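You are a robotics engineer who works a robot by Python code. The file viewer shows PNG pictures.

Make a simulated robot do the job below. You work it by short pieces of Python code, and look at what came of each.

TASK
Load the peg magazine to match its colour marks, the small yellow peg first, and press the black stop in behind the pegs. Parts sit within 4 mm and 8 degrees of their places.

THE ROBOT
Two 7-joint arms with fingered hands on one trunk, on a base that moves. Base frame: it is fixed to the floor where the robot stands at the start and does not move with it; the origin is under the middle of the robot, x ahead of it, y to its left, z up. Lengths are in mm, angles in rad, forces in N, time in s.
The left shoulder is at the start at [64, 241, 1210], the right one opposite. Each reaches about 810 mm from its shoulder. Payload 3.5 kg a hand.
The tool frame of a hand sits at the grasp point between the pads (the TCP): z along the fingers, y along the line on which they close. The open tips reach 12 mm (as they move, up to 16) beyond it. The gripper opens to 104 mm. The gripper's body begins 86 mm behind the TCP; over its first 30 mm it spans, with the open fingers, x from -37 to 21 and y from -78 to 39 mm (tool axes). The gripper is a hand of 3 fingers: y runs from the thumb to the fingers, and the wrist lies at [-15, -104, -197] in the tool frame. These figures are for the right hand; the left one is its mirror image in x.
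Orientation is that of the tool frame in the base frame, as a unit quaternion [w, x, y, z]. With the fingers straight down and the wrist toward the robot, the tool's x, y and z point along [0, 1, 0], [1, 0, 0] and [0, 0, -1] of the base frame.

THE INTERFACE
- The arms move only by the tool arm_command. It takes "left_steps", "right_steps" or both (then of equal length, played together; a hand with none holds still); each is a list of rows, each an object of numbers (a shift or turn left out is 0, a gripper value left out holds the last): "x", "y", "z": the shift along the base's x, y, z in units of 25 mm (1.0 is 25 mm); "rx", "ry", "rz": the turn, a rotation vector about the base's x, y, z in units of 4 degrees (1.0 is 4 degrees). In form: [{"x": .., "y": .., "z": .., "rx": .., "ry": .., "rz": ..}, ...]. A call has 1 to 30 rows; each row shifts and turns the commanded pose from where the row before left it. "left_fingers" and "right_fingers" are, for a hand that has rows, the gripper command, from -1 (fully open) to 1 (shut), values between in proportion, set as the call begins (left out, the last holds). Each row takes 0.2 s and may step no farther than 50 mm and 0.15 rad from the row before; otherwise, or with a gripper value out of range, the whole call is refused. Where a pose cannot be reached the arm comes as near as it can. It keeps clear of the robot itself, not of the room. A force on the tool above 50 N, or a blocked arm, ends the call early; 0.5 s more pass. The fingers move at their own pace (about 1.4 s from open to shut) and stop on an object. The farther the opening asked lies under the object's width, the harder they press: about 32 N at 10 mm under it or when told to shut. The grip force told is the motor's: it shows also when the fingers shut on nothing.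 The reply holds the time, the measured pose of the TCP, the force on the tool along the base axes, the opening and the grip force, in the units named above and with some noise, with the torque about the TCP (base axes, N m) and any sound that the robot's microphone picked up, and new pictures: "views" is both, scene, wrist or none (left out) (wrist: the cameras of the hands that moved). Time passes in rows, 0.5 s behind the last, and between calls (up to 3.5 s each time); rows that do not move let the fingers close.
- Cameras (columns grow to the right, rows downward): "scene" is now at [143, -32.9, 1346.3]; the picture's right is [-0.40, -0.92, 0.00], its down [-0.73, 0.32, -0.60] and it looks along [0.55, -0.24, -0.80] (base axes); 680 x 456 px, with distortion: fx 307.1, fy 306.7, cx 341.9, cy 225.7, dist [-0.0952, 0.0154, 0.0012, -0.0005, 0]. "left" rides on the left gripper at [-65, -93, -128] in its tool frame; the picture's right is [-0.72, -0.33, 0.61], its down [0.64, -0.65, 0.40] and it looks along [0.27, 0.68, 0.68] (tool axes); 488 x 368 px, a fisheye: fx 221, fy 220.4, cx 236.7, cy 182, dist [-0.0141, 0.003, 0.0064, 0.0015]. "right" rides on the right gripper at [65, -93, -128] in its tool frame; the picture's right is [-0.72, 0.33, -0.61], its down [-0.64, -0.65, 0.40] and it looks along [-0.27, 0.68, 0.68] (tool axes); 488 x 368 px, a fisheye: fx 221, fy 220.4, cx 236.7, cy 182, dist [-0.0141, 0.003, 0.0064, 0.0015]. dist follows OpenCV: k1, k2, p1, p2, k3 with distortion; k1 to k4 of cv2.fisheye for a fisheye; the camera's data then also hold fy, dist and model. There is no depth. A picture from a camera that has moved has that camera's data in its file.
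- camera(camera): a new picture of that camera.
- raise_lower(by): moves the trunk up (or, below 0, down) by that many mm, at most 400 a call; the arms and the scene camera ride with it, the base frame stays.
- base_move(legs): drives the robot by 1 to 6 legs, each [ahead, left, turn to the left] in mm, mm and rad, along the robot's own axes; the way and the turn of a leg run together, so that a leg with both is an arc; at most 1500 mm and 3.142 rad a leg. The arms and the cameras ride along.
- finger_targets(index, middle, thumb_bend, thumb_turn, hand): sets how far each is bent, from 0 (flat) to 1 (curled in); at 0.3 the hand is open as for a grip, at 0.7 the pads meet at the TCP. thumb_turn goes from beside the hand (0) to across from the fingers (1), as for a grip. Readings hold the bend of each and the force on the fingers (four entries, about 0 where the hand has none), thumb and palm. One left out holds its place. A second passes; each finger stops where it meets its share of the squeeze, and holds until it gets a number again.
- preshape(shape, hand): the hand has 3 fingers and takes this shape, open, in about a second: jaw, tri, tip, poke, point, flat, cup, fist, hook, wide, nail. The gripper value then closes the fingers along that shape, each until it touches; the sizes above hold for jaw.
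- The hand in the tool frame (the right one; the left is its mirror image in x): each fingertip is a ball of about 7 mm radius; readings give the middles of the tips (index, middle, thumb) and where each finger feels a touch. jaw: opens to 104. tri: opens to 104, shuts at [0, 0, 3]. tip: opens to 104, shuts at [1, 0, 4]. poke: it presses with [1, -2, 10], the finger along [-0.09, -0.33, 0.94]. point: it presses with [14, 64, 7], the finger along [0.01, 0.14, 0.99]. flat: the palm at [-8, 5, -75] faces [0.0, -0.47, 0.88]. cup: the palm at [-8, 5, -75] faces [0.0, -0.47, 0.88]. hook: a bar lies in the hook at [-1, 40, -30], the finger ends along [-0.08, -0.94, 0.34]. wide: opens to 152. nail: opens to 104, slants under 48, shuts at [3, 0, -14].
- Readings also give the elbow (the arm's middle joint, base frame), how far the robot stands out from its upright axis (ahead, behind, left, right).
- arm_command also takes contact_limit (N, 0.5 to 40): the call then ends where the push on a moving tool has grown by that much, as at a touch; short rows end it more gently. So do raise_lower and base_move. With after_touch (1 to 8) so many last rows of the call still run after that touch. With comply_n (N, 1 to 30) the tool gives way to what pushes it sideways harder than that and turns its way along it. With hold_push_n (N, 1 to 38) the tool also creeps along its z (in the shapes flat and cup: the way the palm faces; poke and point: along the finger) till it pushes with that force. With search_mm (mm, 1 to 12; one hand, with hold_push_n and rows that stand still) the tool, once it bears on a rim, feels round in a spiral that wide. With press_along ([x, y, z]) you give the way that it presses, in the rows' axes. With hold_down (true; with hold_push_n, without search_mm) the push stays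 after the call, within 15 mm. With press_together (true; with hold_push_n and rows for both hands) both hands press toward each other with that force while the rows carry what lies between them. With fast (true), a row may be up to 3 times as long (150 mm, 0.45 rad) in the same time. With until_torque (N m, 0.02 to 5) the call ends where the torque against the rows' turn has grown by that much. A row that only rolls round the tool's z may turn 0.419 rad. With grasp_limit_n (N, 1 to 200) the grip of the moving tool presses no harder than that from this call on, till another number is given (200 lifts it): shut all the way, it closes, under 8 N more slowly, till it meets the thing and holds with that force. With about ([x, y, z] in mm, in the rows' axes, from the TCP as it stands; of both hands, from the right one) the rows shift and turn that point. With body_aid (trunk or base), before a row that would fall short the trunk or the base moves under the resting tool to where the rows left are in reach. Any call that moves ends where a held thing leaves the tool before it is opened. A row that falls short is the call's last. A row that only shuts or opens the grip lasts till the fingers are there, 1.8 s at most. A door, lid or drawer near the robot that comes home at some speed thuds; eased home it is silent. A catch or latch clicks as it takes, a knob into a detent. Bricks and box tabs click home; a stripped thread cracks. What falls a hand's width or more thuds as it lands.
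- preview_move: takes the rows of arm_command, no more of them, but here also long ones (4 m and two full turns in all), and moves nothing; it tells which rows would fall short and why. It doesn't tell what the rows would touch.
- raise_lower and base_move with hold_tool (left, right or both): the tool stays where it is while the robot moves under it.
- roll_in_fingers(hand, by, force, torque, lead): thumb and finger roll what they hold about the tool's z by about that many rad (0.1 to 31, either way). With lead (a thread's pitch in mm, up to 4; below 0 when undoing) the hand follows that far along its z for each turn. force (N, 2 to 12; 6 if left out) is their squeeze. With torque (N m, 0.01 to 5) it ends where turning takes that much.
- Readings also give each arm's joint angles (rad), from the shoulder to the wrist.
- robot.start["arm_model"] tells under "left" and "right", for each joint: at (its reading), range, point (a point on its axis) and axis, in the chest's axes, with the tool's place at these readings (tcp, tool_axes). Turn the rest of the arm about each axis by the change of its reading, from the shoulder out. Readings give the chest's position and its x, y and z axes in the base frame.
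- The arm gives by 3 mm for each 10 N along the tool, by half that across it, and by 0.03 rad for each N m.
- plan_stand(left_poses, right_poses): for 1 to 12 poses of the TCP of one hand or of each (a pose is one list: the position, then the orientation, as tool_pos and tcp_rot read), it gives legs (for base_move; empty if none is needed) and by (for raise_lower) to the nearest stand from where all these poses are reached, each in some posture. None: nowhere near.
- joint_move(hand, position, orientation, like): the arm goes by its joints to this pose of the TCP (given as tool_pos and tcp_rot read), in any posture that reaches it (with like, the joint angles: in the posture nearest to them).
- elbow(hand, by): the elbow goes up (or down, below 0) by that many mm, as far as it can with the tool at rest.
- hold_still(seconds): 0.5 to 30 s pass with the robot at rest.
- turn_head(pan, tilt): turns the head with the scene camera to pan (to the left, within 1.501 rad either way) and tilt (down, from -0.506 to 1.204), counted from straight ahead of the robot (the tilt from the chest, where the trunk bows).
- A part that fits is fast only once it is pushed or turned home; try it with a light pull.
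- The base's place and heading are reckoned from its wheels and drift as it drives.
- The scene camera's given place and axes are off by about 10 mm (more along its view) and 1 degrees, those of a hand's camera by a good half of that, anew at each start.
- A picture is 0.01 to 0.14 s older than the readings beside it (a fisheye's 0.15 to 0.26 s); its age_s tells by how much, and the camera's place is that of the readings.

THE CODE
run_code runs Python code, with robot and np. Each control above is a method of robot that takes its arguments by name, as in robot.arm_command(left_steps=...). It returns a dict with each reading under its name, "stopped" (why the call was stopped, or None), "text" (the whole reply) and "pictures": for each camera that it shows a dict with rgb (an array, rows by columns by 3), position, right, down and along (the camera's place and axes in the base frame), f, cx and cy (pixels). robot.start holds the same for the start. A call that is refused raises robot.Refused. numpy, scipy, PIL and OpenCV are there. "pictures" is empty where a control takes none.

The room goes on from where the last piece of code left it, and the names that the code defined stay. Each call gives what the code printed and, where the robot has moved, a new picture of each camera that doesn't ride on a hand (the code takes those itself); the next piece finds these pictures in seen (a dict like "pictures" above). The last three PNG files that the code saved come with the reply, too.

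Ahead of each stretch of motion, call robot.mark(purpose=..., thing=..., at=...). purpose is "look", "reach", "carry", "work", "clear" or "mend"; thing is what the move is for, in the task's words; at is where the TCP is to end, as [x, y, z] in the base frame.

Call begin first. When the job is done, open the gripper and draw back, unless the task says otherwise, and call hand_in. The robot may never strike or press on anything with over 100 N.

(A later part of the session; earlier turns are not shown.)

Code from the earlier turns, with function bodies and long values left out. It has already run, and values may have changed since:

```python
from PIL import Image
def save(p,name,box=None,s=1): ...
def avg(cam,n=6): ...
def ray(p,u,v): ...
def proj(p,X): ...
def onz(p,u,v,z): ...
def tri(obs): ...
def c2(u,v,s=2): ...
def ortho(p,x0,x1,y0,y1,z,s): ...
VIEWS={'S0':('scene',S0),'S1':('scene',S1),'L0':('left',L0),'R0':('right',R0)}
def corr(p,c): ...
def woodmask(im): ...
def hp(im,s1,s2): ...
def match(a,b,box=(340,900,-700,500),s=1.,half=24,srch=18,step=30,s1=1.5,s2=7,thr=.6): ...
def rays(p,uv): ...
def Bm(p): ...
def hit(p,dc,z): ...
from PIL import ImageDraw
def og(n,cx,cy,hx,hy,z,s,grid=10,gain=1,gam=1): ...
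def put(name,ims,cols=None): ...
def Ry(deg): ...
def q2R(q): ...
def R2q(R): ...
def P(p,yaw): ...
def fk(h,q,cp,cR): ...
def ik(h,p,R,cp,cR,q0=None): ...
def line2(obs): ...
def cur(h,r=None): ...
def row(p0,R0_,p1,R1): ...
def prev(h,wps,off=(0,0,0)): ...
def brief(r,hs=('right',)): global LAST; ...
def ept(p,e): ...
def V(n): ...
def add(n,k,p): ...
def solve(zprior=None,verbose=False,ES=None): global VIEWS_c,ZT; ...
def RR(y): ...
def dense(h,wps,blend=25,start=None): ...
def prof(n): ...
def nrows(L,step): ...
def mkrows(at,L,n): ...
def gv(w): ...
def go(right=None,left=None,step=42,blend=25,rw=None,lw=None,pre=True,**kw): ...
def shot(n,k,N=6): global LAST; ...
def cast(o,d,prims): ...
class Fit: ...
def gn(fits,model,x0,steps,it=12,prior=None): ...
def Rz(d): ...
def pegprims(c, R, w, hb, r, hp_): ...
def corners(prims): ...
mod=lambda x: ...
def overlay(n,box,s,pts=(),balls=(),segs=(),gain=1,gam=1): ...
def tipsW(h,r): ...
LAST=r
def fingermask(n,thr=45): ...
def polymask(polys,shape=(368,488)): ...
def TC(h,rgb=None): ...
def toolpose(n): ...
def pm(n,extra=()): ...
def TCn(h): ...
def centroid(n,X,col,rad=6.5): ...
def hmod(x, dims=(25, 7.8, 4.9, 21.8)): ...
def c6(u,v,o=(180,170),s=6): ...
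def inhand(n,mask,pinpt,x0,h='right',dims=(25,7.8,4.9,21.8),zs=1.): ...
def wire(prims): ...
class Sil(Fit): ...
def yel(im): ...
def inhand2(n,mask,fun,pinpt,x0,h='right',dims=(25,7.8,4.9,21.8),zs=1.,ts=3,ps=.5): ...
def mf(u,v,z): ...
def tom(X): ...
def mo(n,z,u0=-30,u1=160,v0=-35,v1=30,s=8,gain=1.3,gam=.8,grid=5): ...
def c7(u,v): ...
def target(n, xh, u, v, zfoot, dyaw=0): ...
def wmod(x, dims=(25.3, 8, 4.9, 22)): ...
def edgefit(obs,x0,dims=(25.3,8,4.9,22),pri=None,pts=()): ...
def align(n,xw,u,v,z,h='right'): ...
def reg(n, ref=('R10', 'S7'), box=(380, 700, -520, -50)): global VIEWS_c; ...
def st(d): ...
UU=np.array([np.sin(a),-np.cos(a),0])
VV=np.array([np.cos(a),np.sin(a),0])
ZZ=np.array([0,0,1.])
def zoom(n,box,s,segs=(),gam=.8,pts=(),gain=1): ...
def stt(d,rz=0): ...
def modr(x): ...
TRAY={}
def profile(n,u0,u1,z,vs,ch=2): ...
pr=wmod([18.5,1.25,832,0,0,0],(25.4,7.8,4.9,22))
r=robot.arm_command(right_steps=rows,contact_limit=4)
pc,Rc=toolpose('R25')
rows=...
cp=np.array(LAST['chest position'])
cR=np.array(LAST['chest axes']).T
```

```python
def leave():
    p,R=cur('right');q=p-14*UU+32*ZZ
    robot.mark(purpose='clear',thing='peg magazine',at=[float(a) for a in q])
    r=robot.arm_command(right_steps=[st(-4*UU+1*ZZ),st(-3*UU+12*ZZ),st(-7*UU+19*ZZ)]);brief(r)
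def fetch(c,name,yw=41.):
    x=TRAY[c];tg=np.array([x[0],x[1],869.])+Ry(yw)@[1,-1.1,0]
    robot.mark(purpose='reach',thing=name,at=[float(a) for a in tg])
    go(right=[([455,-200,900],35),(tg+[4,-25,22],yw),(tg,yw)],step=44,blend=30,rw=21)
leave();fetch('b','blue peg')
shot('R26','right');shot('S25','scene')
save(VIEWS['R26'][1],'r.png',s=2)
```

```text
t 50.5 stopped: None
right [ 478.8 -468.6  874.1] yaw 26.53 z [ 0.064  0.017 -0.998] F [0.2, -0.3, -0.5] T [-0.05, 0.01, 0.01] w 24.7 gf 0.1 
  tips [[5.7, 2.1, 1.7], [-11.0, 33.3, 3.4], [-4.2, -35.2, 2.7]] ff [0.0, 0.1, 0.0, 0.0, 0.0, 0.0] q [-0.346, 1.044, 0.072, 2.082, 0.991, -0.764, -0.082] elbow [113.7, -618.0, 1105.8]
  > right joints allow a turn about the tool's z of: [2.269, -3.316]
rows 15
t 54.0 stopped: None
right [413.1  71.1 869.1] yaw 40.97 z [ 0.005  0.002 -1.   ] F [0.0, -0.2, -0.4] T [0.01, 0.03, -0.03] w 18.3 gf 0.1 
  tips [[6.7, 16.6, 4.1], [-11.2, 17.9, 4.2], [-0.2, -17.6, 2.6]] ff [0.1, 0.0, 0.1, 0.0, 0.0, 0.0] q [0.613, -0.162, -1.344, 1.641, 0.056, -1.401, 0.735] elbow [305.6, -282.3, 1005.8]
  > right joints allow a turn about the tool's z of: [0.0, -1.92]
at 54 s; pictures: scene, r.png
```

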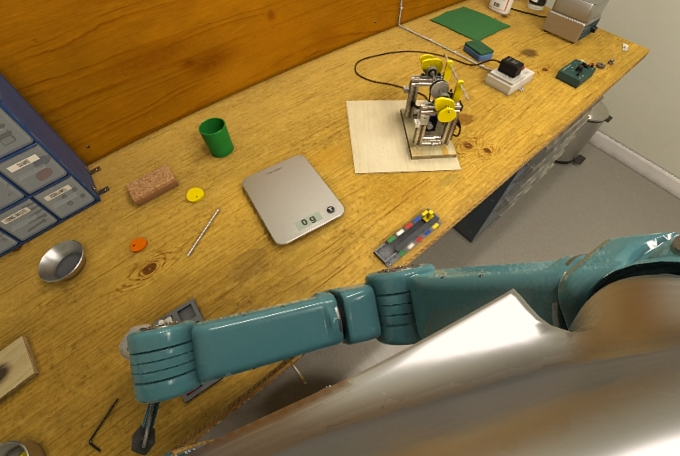

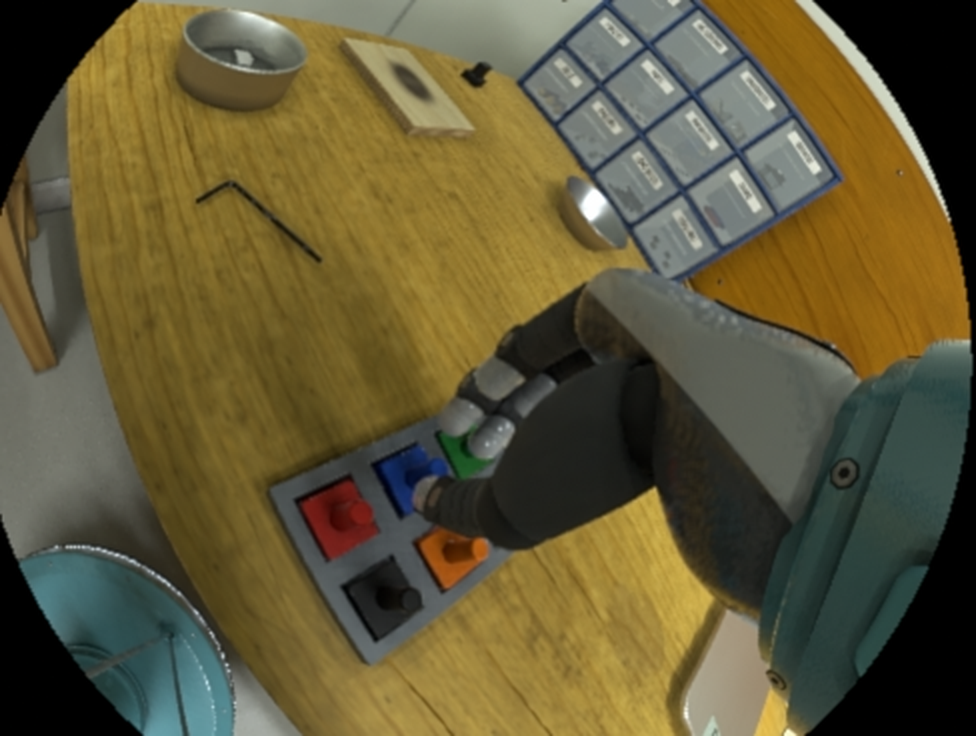

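```python
TB=(270,620,60,420)
reg('R26',ref=('S7','S3','L0'),box=TB)
pc,Rc=toolpose('R26');print(pc,cur('right')[0])
def ov(n,x,s=14,pad=7,**k):
    pr=pegprims(np.array(x[:3]),Rz(x[3]),26,8,5,22);uv=proj(V(n),corners(pr));c=((uv.min(0)+uv.max(0))/2).round().astype(int);h=420//s
    return zoom(n,(c[0]-h,c[1]-h,c[0]+h,c[1]+h),s,wire(pr),**k)
def topfit(c,views,masks={},zfix=None):
    x=np.array([*TRAY[c][:2],831.5 if zfix is None else zfix,TRAY[c][3],26,8,5,22.])
    m=lambda x:[('box',x[:3]-[0,0,1.5],Rz(x[3]),np.array([x[4]/2,x[4]/2,1.5])),('cyl',x[:3]+[0,0,x[7]/2],Rz(x[3]),np.array([x[6],x[7]/2]))]
    for _ in range(3):
        fs=[Fit(n,corners(m(x)),pad=1,mask=masks.get(n)) for n in views];x,e=gn(fs,m,x,[.3,.3,.3*(zfix is None),1,0,0,0,.3])
    print(c,x,e);return x
for c in 'ro': TRAY[c]=topfit(c,('R26','S7','S2','L0'))
put('a.png',[ov('R26',TRAY['r'],gain=1.4),ov('R26',[*TRAY['b'][:2],TRAY['r'][2],11],gain=1.4)])
put('b.png',[og(n,435,60,95,60,831.5,5,gain=1.3) for n in ('R26','S7','L0')])
```

```text
reg R26 304 [-0.875 -0.138 -1.026  0.001  0.    -0.002] 0.12
[413.23   70.734 869.975] [413.1  71.1 869.1]
r [374.057  62.16  830.931  10.695  26.      8.      5.     21.365] 6.872768368671282
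o [421.176  31.486 830.543  10.896  26.      8.      5.     23.099] 10.650978900234062
at 54 s; pictures: a.png, b.png
```

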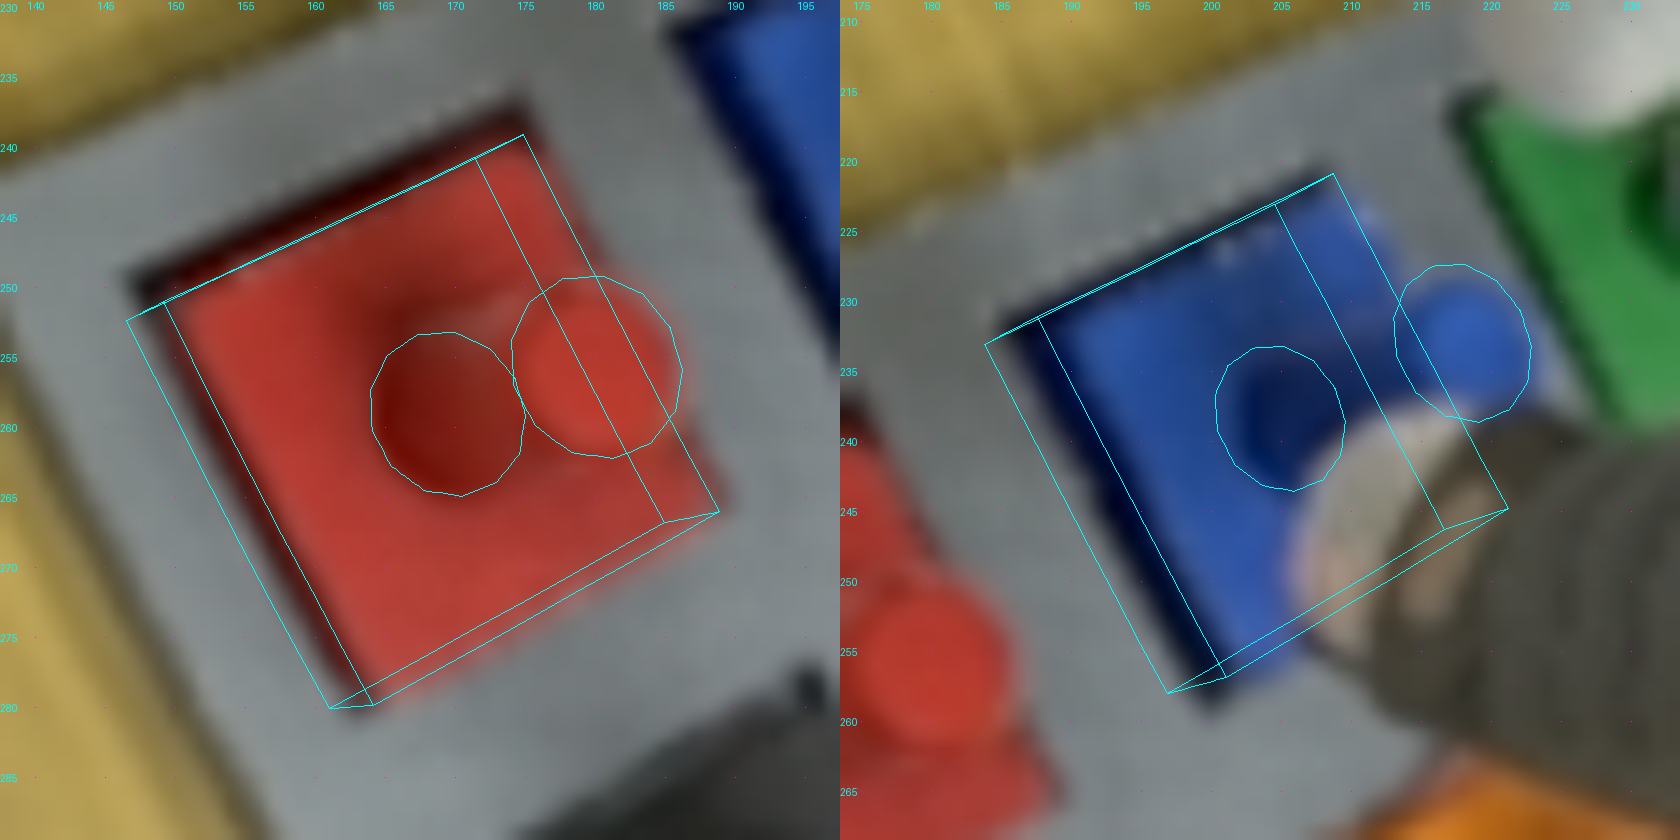

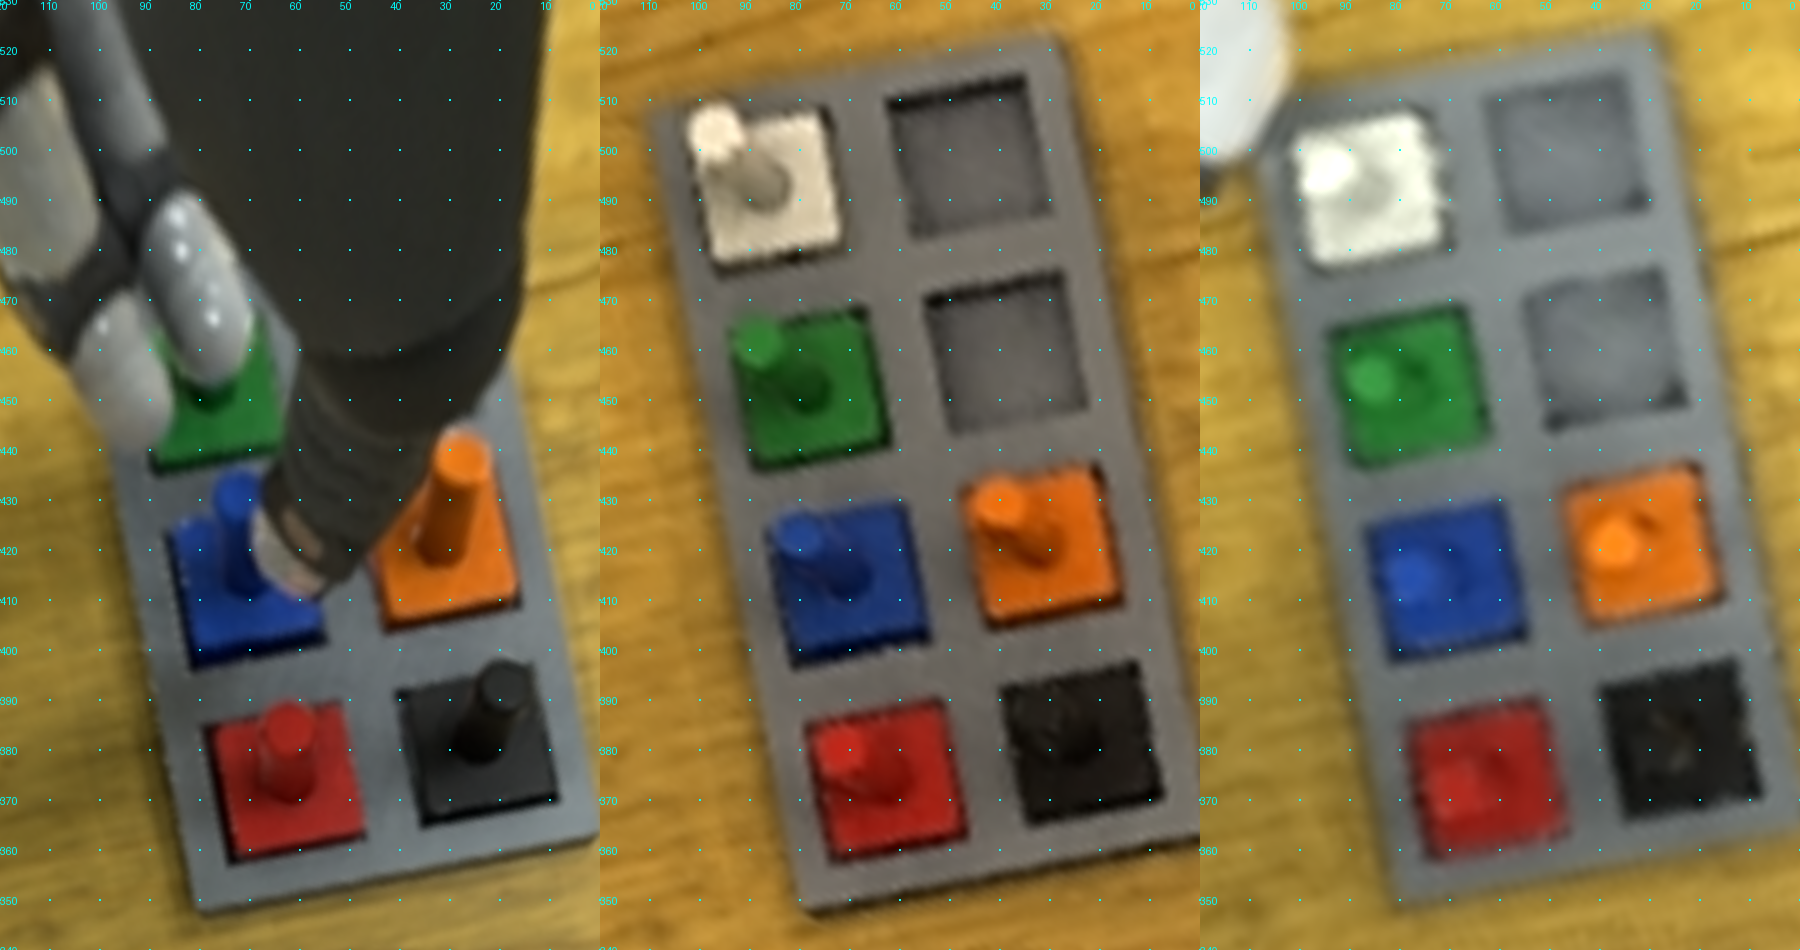

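```python
TRAY['b'][:4]=[414.5,70.6,830.8,11]
def descend(n,c,name,yw=41.):
    pc,Rc=toolpose(n);pr_,Rr=cur('right');x=TRAY[c]
    tg=np.array([x[0],x[1],830.8])-Rc@np.array([-1.0,1.1,16.5]);tg=pr_+(tg-pc)
    robot.mark(purpose='reach',thing=name,at=[float(a) for a in tg])
    go(right=[(tg,yw)],step=10)
descend('R26','b','blue peg')
shot('R27','right');reg('R27',ref=('R26','S7'),box=TB)
pc,Rc=toolpose('R27');print(pc,'pin in tool',Rc.T@(TRAY['b'][:3]-pc))
put('a.png',[ov('R27',TRAY['b'],gain=1.4)])
```

```text
rows 4
t 55.2 stopped: None
right [414.4  70.8 847.6] yaw 40.97 z [-0.006 -0.004 -1.   ] F [1.1, 0.2, -0.1] T [-0.01, 0.01, 0.01] w 18.3 gf 0.0 
  tips [[6.7, 16.6, 4.1], [-11.2, 17.9, 4.2], [-0.2, -17.6, 2.6]] ff [0.1, 0.0, 0.0, 0.1, 0.0, 0.1] q [0.698, -0.14, -1.452, 1.58, 0.122, -1.328, 0.855] elbow [326.1, -283.3, 1013.5]
  > right joints allow a turn about the tool's z of: [0.175, -1.745]
reg R27 238 [-1.771  0.636 -2.158  0.001  0.001 -0.001] 0.08
[413.364  71.157 848.109] pin in tool [-1.171  0.591 17.306]
at 55 s; pictures: scene, a.png
```

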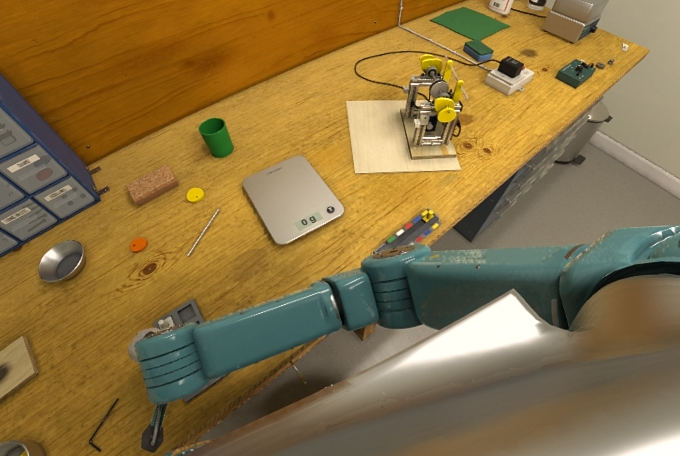

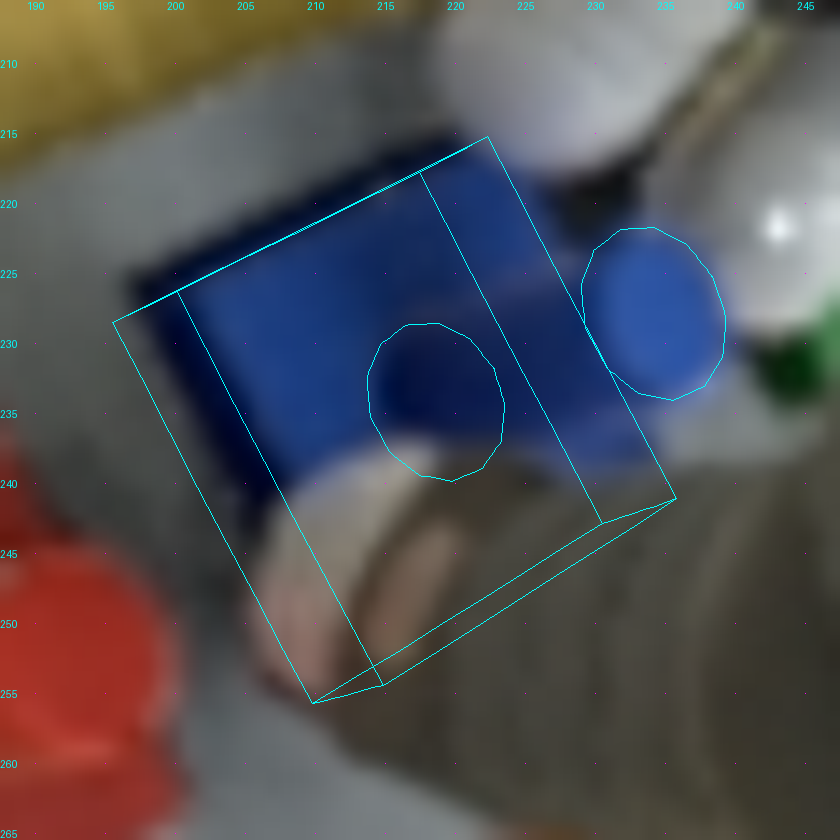

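```python
r=robot.arm_command(right_steps=[{}],right_fingers=1,grasp_limit_n=14);brief(r)
shot('R28','right');reg('R28',ref=('R26','S7'),box=TB)
put('a.png',[ov('R28',TRAY['b'],gain=1.4)])
```

```text
t 56.6 stopped: None
right [413.1  71.7 847.9] yaw 41.07 z [-0.008 -0.003 -1.   ] F [-0.4, -0.5, 0.3] T [-0.01, -0.01, -0.02] w 0.0 gf 13.9 
  tips [[5.6, -0.1, 3.5], [-11.5, 8.8, 4.0], [0.9, -6.0, 2.5]] ff [0.1, 7.2, 0.0, 0.1, 11.1, 0.0] q [0.698, -0.14, -1.45, 1.581, 0.124, -1.33, 0.853] elbow [326.1, -283.3, 1013.5]
  > left_mean force: [-0.05, -0.11, -0.05]
  > right_mean force: [0.1, 0.18, 0.42]
  > right_touch: [-, [-8.4, 5.6, 3.6], [0.9, -1.4, 3.0]]
  > right joints allow a turn about the tool's z of: [0.175, -1.745]
reg R28 241 [-1.966  0.784 -1.977  0.002 -0.    -0.001] 0.09
at 57 s; pictures: scene, a.png
```

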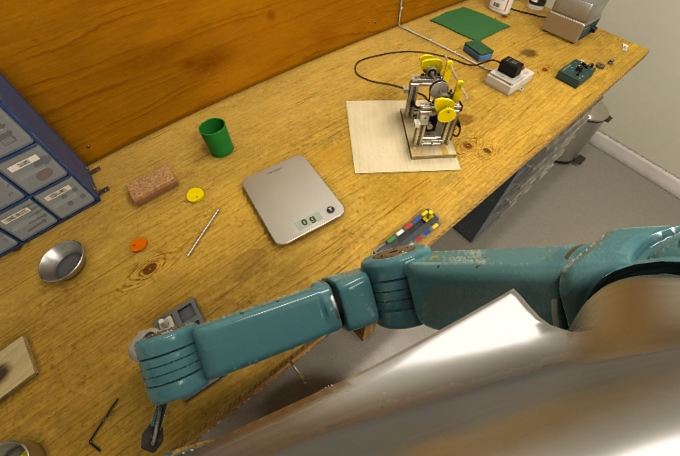

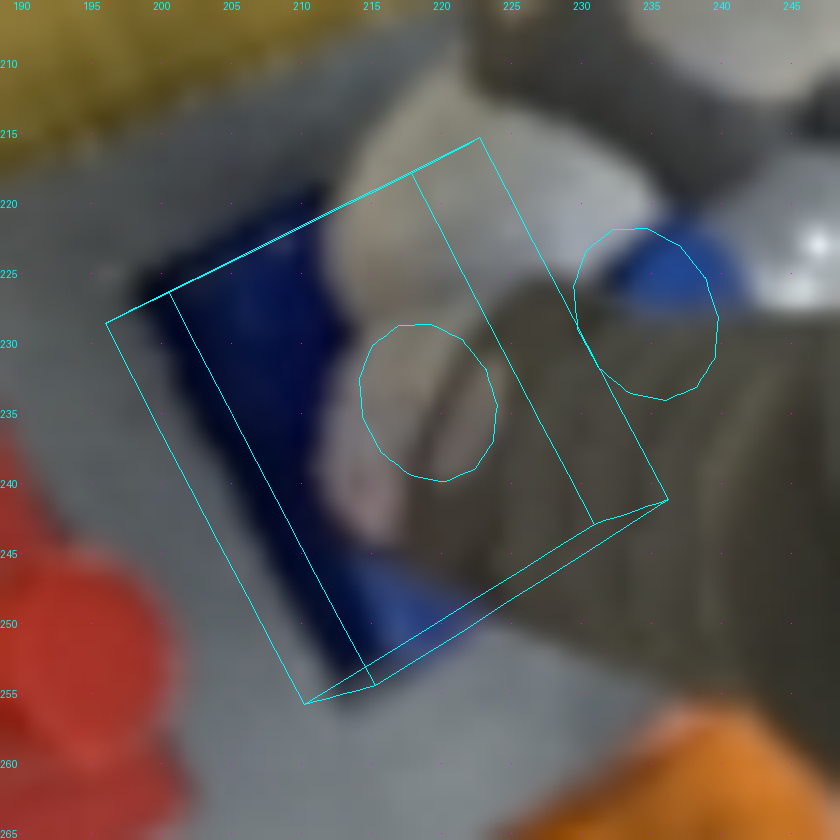

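```python
def carry(name,yw=44.):
    p,R=cur('right');tg=mf(2.5,1.25,866)-Ry(yw)@[-2,1,0]
    robot.mark(purpose='carry',thing=name,at=[float(a) for a in tg])
    at,L=dense('right',[(p+[0,0,44],R),([452,-200,900],yw),(tg+[0,25,18],yw),(tg,yw)],blend=22,start=(p+[0,0,10],R))
    rows=[st([0,0,3]),st([0,0,7])]+mkrows(at,L,nrows(L,42))
    t=robot.preview_move(right_steps=rows)['text']
    if 'fall short' in t: print(t);raise RuntimeError
    r=robot.arm_command(right_steps=rows);brief(r)
carry('blue peg')
shot('R29','right');shot('S26','scene');reg('R29');reg('S26');pc,Rc=toolpose('R29');print(tom(pc))
def pair(rn,sn,x=None,gain=1.5,gam=.7,dims=(25.6,8,4.9,22)):
    pc,Rc=toolpose(rn);c=pc+Rc@[-2,1,17];u,v=proj(V(sn),c)[0].round().astype(int);w=wire(wmod(x,dims)) if x is not None else ()
    put('a.png',[zoom(rn,(190,210,246,266),16,w,gain=gain,gam=gam),zoom(sn,(u-14,v-15,u+14,v+13),32,w,gain=gain,gam=gam)])
pair('R29','S26')
```

```text
t 60.4 stopped: None
right [ 449.4 -357.4  864.5] yaw 43.95 z [ 0.004 -0.002 -1.   ] F [0.2, 0.0, 0.4] T [0.01, 0.02, -0.01] w 0.0 gf 9.9 
  tips [[5.1, -0.3, 2.5], [-11.5, 9.1, 3.9], [-0.7, -6.8, 2.9]] ff [0.0, 7.1, 0.0, 0.1, 9.6, 0.0] q [0.735, 1.306, -1.319, 2.21, 0.731, -0.586, 0.377] elbow [222.2, -638.8, 1174.2]
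  > right_touch: [-, [-8.2, 5.5, 4.1], [0.3, -1.9, 3.5]]
  > right joints allow a turn about the tool's z of: [1.571, -0.175]
reg R29 234 [ 0.213 -0.889  0.74   0.002 -0.001 -0.001] 0.1
reg S26 253 [ 0.213 -0.321 -0.118 -0.001  0.001 -0.   ] 0.06
[  1.434  -0.956 865.775]
at 60 s; pictures: scene, a.png
```

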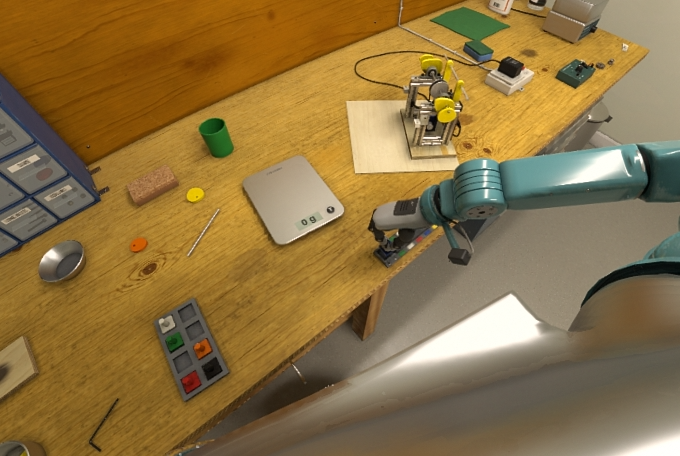

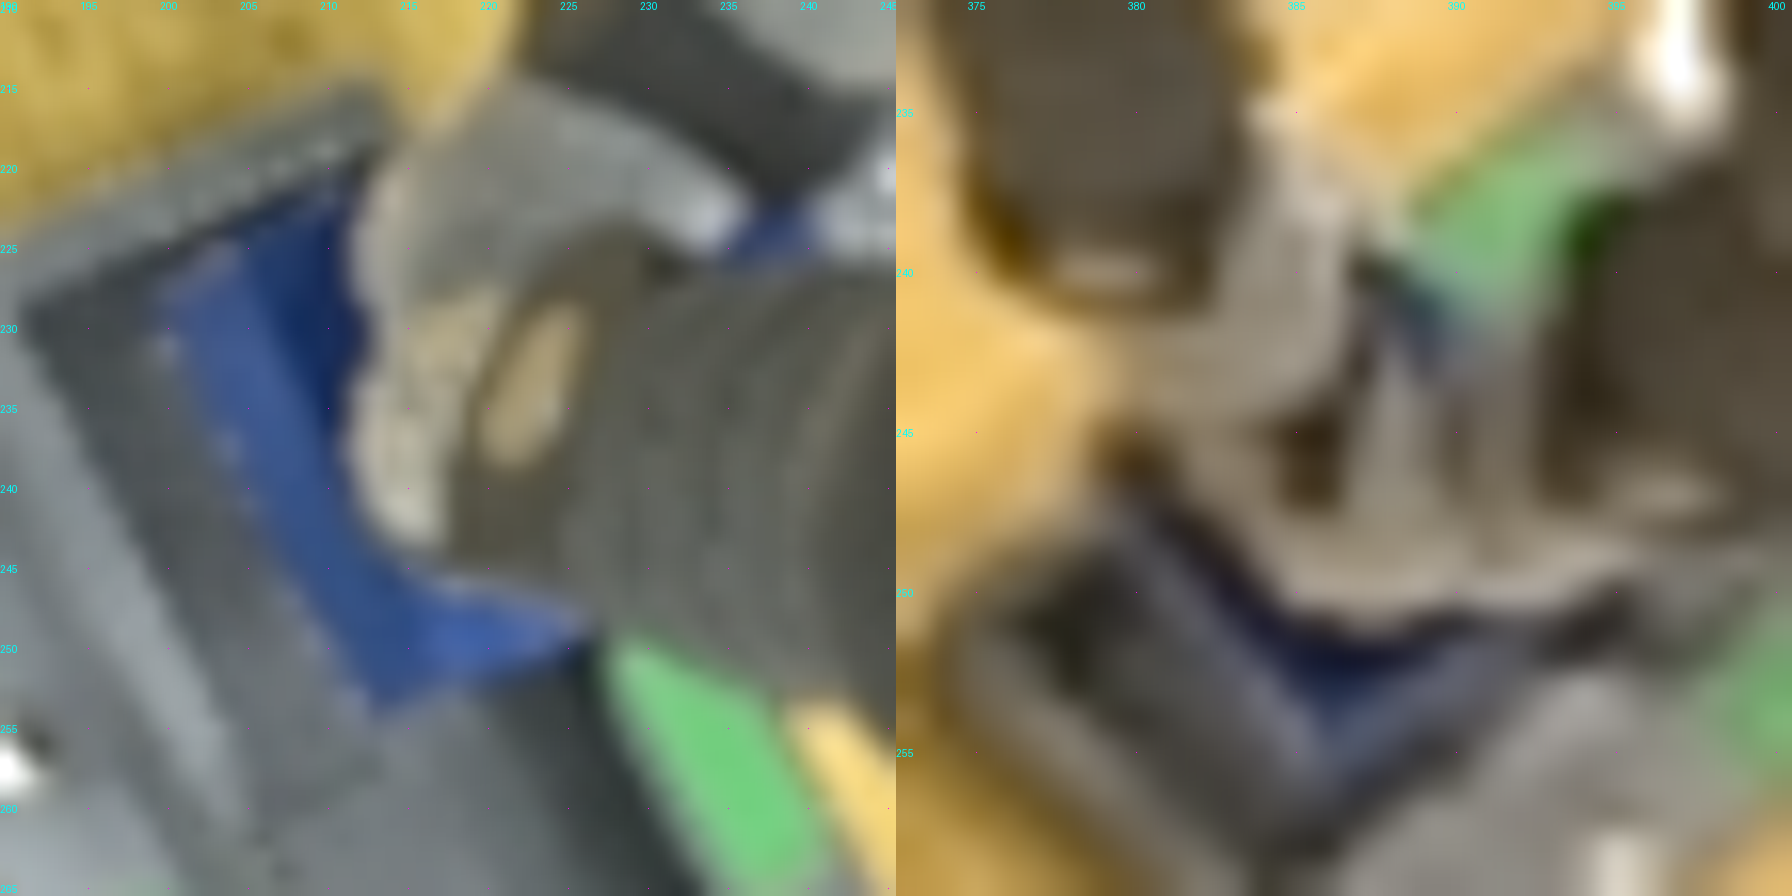

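```python
D26=(26,8,5,22)
def report(rn,xw):
    pc,Rc=toolpose(rn);pr=wmod(xw,D26);ax=pr[0][2][:,2];c=mf(*xw[:3])
    print('foot top in tool',Rc.T@(c-pc),'pin at z=3',Rc.T@(c+ax*((Rc.T@(c-pc))[2]-3)-pc),'bottom centre',tom(c-8*ax))
def toolprior(rn,zf=17.3,zs=.7,pin=(-3.2,1.4),ps=1.):
    pc,Rc=toolpose(rn)
    def pri(x):
        ax=wmod(x)[0][2][:,2];c=mf(*x[:3]);t=Rc.T@(c-pc);q=Rc.T@(c+ax*(t[2]-3)-pc)
        return [(t[2]-zf)/zs,(q[0]-pin[0])/ps,(q[1]-pin[1])/ps]
    return pri
obs=[('R29','nb',[(199.8,230.5),(206.2,242.5),(212,253.5)],.35),('R29','nt',[(204.6,226.5),(210.3,238.5),(215.8,250)],.45),('R29','lt',[(205,223.9),(211,221)],.4),('R29','lv',[(199.5,227.2),(203,225)],.4),('R29','rv',[(213.5,254.3),(216.5,253.2)],.4),('R29','rt',[(219,252.4),(225.5,249.8)],.4),
('S26','lt',[(381,249),(385.3,254)],.45),('S26','lb',[(379.3,249.3),(385,256.2)],.5),('S26','nt',[(387.3,254.2),(390.5,252)],.5),('S26','nb',[(387.3,256.3),(392.5,252.4)],.5)]
xw=edgefit(obs,[2.5,1,848,0,0,0],dims=D26);report('R29',xw)
xw=edgefit(obs,[2.5,1,848,0,0,0],dims=D26,pri=toolprior('R29'));report('R29',xw)
pair('R29','S26',xw,dims=D26)
```

```text
[  2.602   0.921 851.978  -2.998  -1.169  -3.004] sd [0.231 0.545 0.908 1.535 2.137 2.309] res [ 0.5 -0.4 -0.8 -0.9 -0.2  0.6  0.5 -0.4  1.   1.  -1.4 -1.3 -0.5  1.8
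 -0.  -0.6 -0.2 -1.2  0.8  1.1  1.6  1.5]
foot top in tool [-1.89   0.984 13.809] pin at z=3 [-1.554  1.505  3.018] bottom centre [  3.021   0.758 843.991]
[  2.796   2.082 849.936  -2.789  -2.403  -2.07 ] sd [0.228 0.355 0.513 1.509 1.935 2.139] res [ 0.3 -0.8 -1.3 -0.8 -0.2  0.4 -0.2 -1.1  0.6  0.3 -1.  -1.1 -0.2  2.1
  0.7 -0.1  0.6 -0.6  1.4  1.7  2.   1.9 -2.1  0.7  1.2]
foot top in tool [-2.628  1.885 15.859] pin at z=3 [-2.547  2.641  3.023] bottom centre [  3.085   1.747 841.948]
at 60 s; pictures: a.png
```

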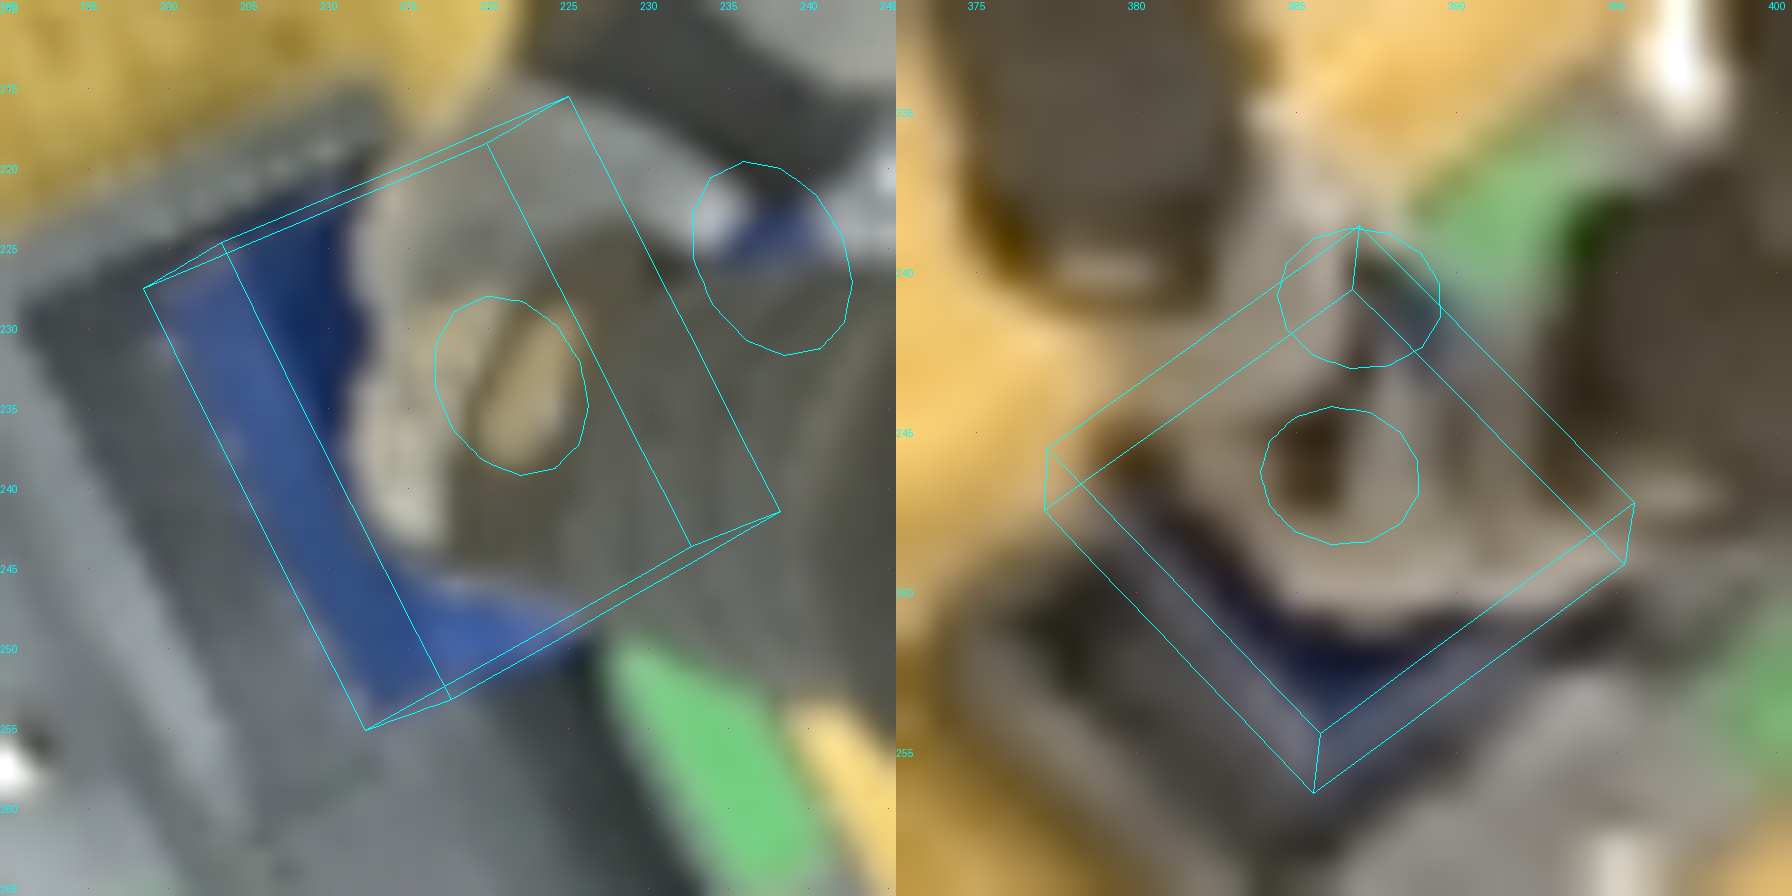

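```python
class Patch(Fit):
    def __init__(s,n,c,rad,mask=None,sig=.6):
        s.p=V(n);u,v=c;s.u0,s.v0=int(u-rad-2),int(v-rad-2);s.u1,s.v1=int(u+rad+4),int(v+rad+4)
        s.img=s.p['rgb'][s.v0:s.v1,s.u0:s.u1];s.h,s.w=s.img.shape[:2];ss=s.ss=6;s.sig=sig
        U,Vv=np.meshgrid(s.u0-.5+(np.arange(s.w*ss)+.5)/ss,s.v0-.5+(np.arange(s.h*ss)+.5)/ss)
        J=(np.random.default_rng(0).random((U.size,2))-.5)/ss
        s.d=rays(s.p,np.stack([U.ravel(),Vv.ravel()],1)+J)@Bm(s.p).T;s.uu=np.zeros((U.size,2))
        a,b=np.meshgrid(np.arange(s.u0,s.u1),np.arange(s.v0,s.v1));s.m=(a-u)**2+(b-v)**2<=rad**2
        if mask is not None: s.m&=mask[s.v0:s.v1,s.u0:s.u1]
def refine(patches,x0,pri,dims=D26,wt=1/8.):
    fs=[Patch(*p) for p in patches];m=lambda x:wmod(x,dims)[:1]
    x,e=gn(fs,m,x0,[.2,.2,.3,.8,1,1],prior=lambda x:np.array(pri(x))/wt/20*1.0,it=15);print(x,e);return x,fs
FR=polymask([[(211,220),(210.5,224),(211,236),(212,241),(215,245.5),(222,247.5),(228,250),(250,250),(250,205),(214,205)]])
FS=polymask([[(379,245),(381,247),(384.5,251),(388,251.7),(391,250.8),(396,250),(396,235),(379,235)]],(456,680))
pat=[('R29',(201.5,227.5),3.8,FR),('R29',(208,223),2.8,FR),('R29',(204,233),4,FR),('R29',(207.5,239),4,FR),('R29',(210.5,246),3.5,FR),('R29',(214,252),4,FR),('R29',(221.5,251),2.8,FR),
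('S26',(382,250.8),2.6,FS),('S26',(386,254.5),2.8,FS),('S26',(390,253),2.2,FS)]
for zs in (.01,1.5):
    pri=lambda x:toolprior('R29',15.8,zs,ps=1.5)(x)
    x,fs=refine(pat,xw,pri);report('R29',x)
xb=x;pair('R29','S26',xb,dims=D26)
```

```text
[  2.902   2.563 849.998  -3.148   0.845  -3.489] 3.573537992000752
foot top in tool [-2.96   2.249 15.8  ] pin at z=3 [-2.244  2.531  3.023] bottom centre [  3.389   2.681 842.014]
[  3.099   1.769 851.286  -6.447  -1.051  -8.459] 3.4115911862542543
foot top in tool [-2.741  1.469 14.507] pin at z=3 [-1.425  2.546  3.126] bottom centre [  4.275   1.623 843.375]
at 60 s; pictures: a.png
```

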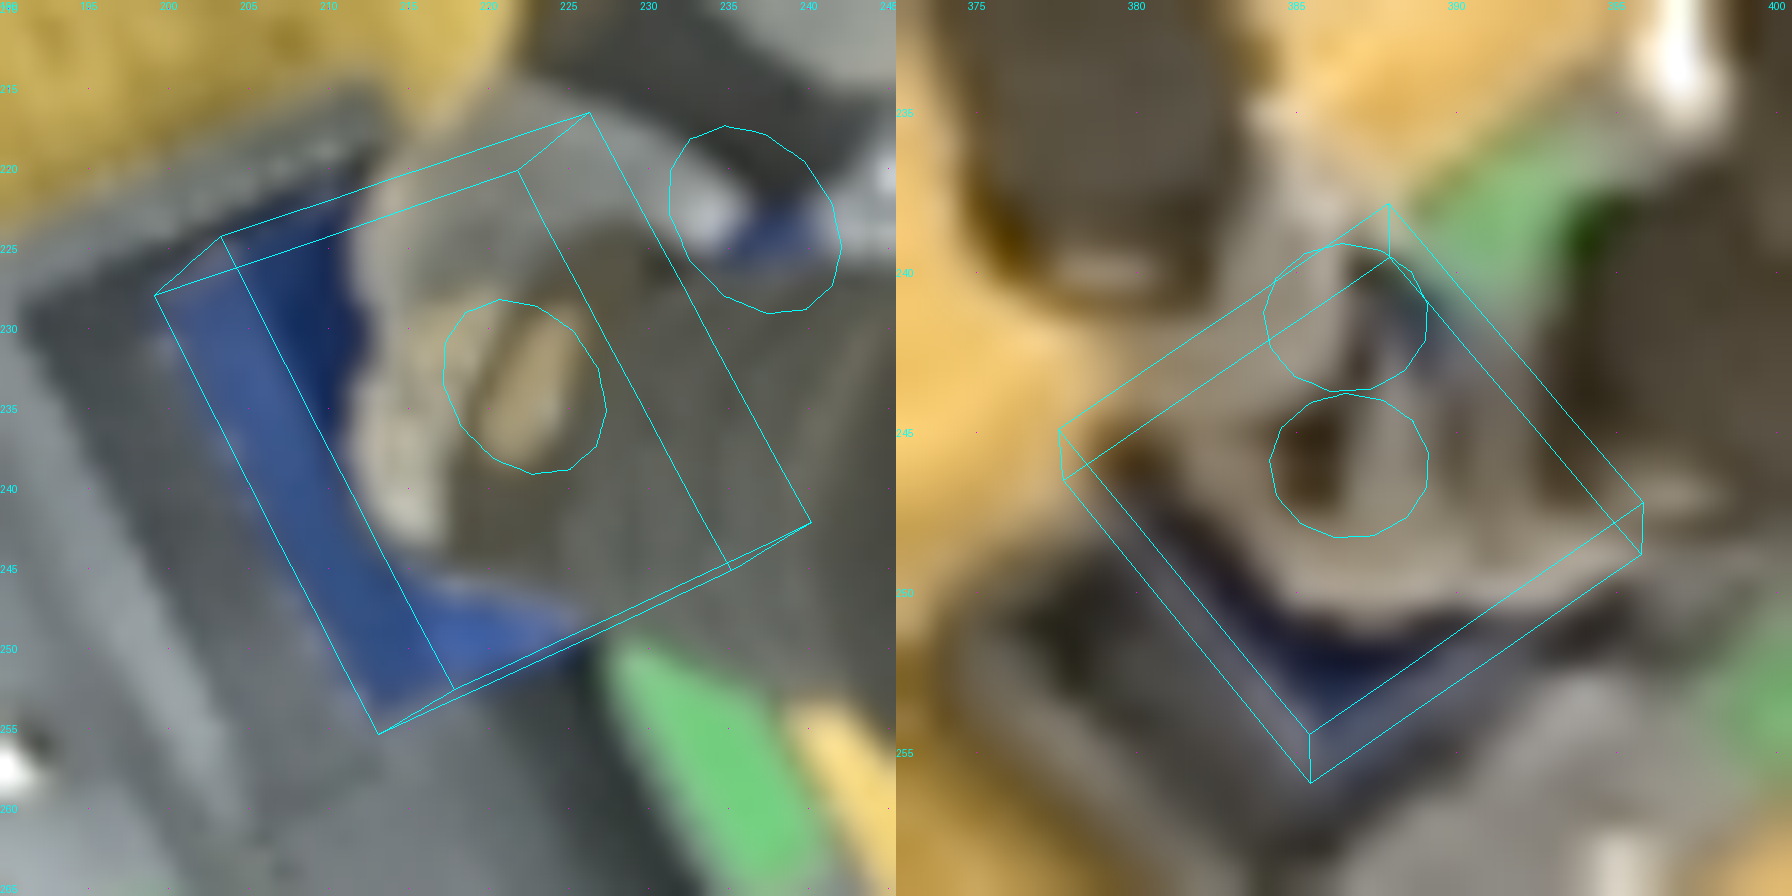

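```python
def lower(rn,xw,name,zb=833.5,u=2.8,v=1.2,lim=3,depth=11.5):
    tg,Rt=align(rn,np.array(xw,float),u,v,zb+8);p,R=cur('right');print('move',tg-p)
    robot.mark(purpose='carry',thing=name,at=[float(a) for a in tg-[0,0,zb-824]])
    at,L=dense('right',[(tg,Rt)]);rows=mkrows(at,L,max(2,nrows(L,5)))
    k=int(round(depth/1.9));rows+=[st([0,0,-depth/k])]*k
    r=robot.arm_command(right_steps=rows,contact_limit=lim);brief(r)
NI=[30,27]
def look(gain=1.7,box=(380,700,-520,-50),x=None):
    rn,sn='R%d'%NI[0],'S%d'%NI[1];NI[0]+=1;NI[1]+=1
    shot(rn,'right');shot(sn,'scene');reg(rn,box=box);reg(sn);pc,Rc=toolpose(rn);print(rn,sn,'tool',tom(pc),[tom(pc+Rc@np.array(a)).round(1) for a in LAST['right_fingertips']])
    return rn,sn
def bayview(rn,sn,z=831,gain=1.8): put('c.png',[mo(n,z,u0=-25,u1=45,v0=-28,v1=27,s=11,gain=gain) for n in (rn,sn)],2)
lower('R29',[2.8,1.8,850.3,-2.5,-1,-1.2],'blue peg')
rn,sn=look();bayview(rn,sn)
```

```text
move [-0.747 -0.678 -8.844]
t 62.9 stopped: stopped in row 10 (right hand): the force on the tool changed by as much as was asked; the commanded pose now lies on the row's line, as far along as the tool got
right [ 449.3 -358.8  854.4] yaw 46.46 z [ 0.016  0.024 -1.   ] F [-1.2, -1.4, -0.5] T [-0.01, 0.02, 0.02] w 0.0 gf 11.6 
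  tips [[5.8, -2.1, 2.6], [-10.5, 7.2, 2.7], [0.8, -6.0, 3.4]] ff [11.3, 10.2, 0.0, 0.1, 9.8, 0.1] q [0.728, 1.302, -1.346, 2.162, 0.775, -0.503, 0.286] elbow [225.1, -641.0, 1174.3]
  > right_touch: [[3.0, 0.6, 5.0], [-7.3, 4.6, 5.1], [0.8, -1.8, 3.5]]
  > right joints allow a turn about the tool's z of: [1.745, 0.0]
  > stopped in row 10 (right hand): the force on the tool changed by as much as was asked; the commanded pose now lies on the row's line, as far along as the tool got
reg R30 223 [ 0.157 -0.034  1.027  0.001  0.001 -0.   ] 0.1
reg S27 259 [ 0.205 -0.386 -0.213 -0.001  0.001 -0.   ] 0.06
R30 S27 tool [  2.81   -1.376 854.161] [array([ -1. ,  -6.2, 851.5]), array([  7.8,  10.4, 851.6]), array([  5.3,  -6.8, 850.6])]
at 63 s; pictures: scene, c.png
```

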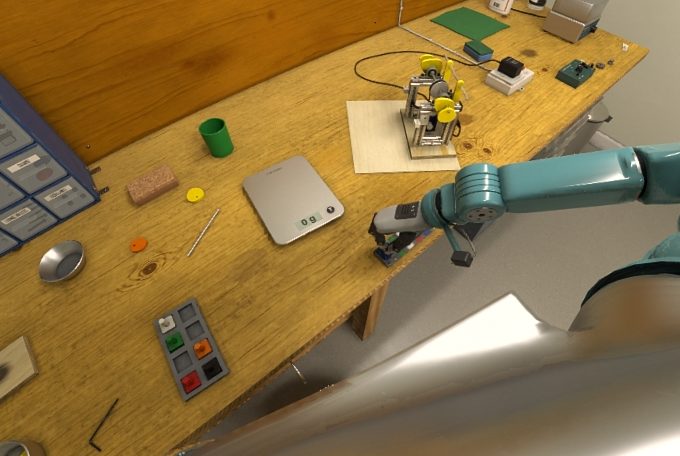

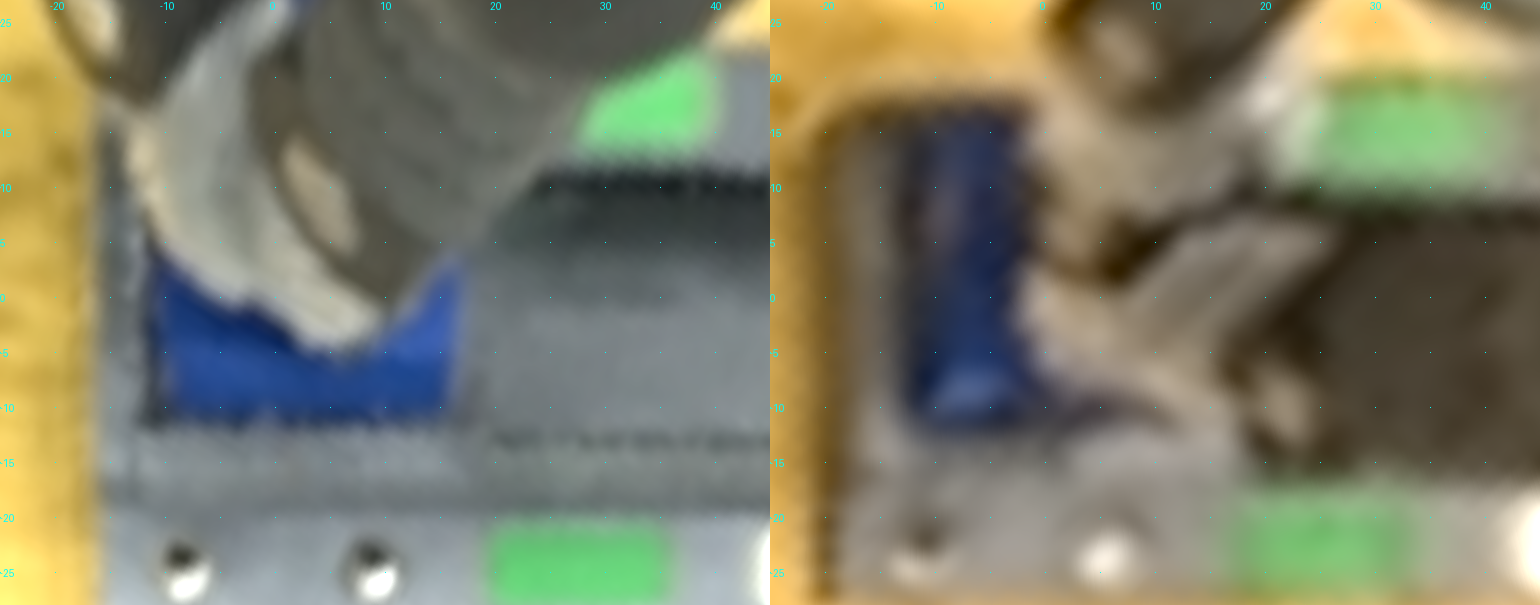

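```python
pair(rn,sn,gain=1.7)
vs=np.arange(-18,2,.25);im=Image.new('RGB',(1300,700),'white');d=ImageDraw.Draw(im)
for v in range(-18,2): d.line([((v+18)*60,0),((v+18)*60,900)],fill=(220,220,220));d.text(((v+18)*60,0),str(v),fill=0)
for i,(u0,u1) in enumerate([(-8,-3),(-1,6),(9,14)]):
    pf=profile(rn,u0,u1,831,vs)
    for ch,col in enumerate(('red','green','blue')): d.line([((v+18)*60,220+i*220-q[ch]*2.3) for v,q in zip(vs,pf)],fill=col)
im.save('b.png')
```

```text
at 63 s; pictures: a.png, b.png
```

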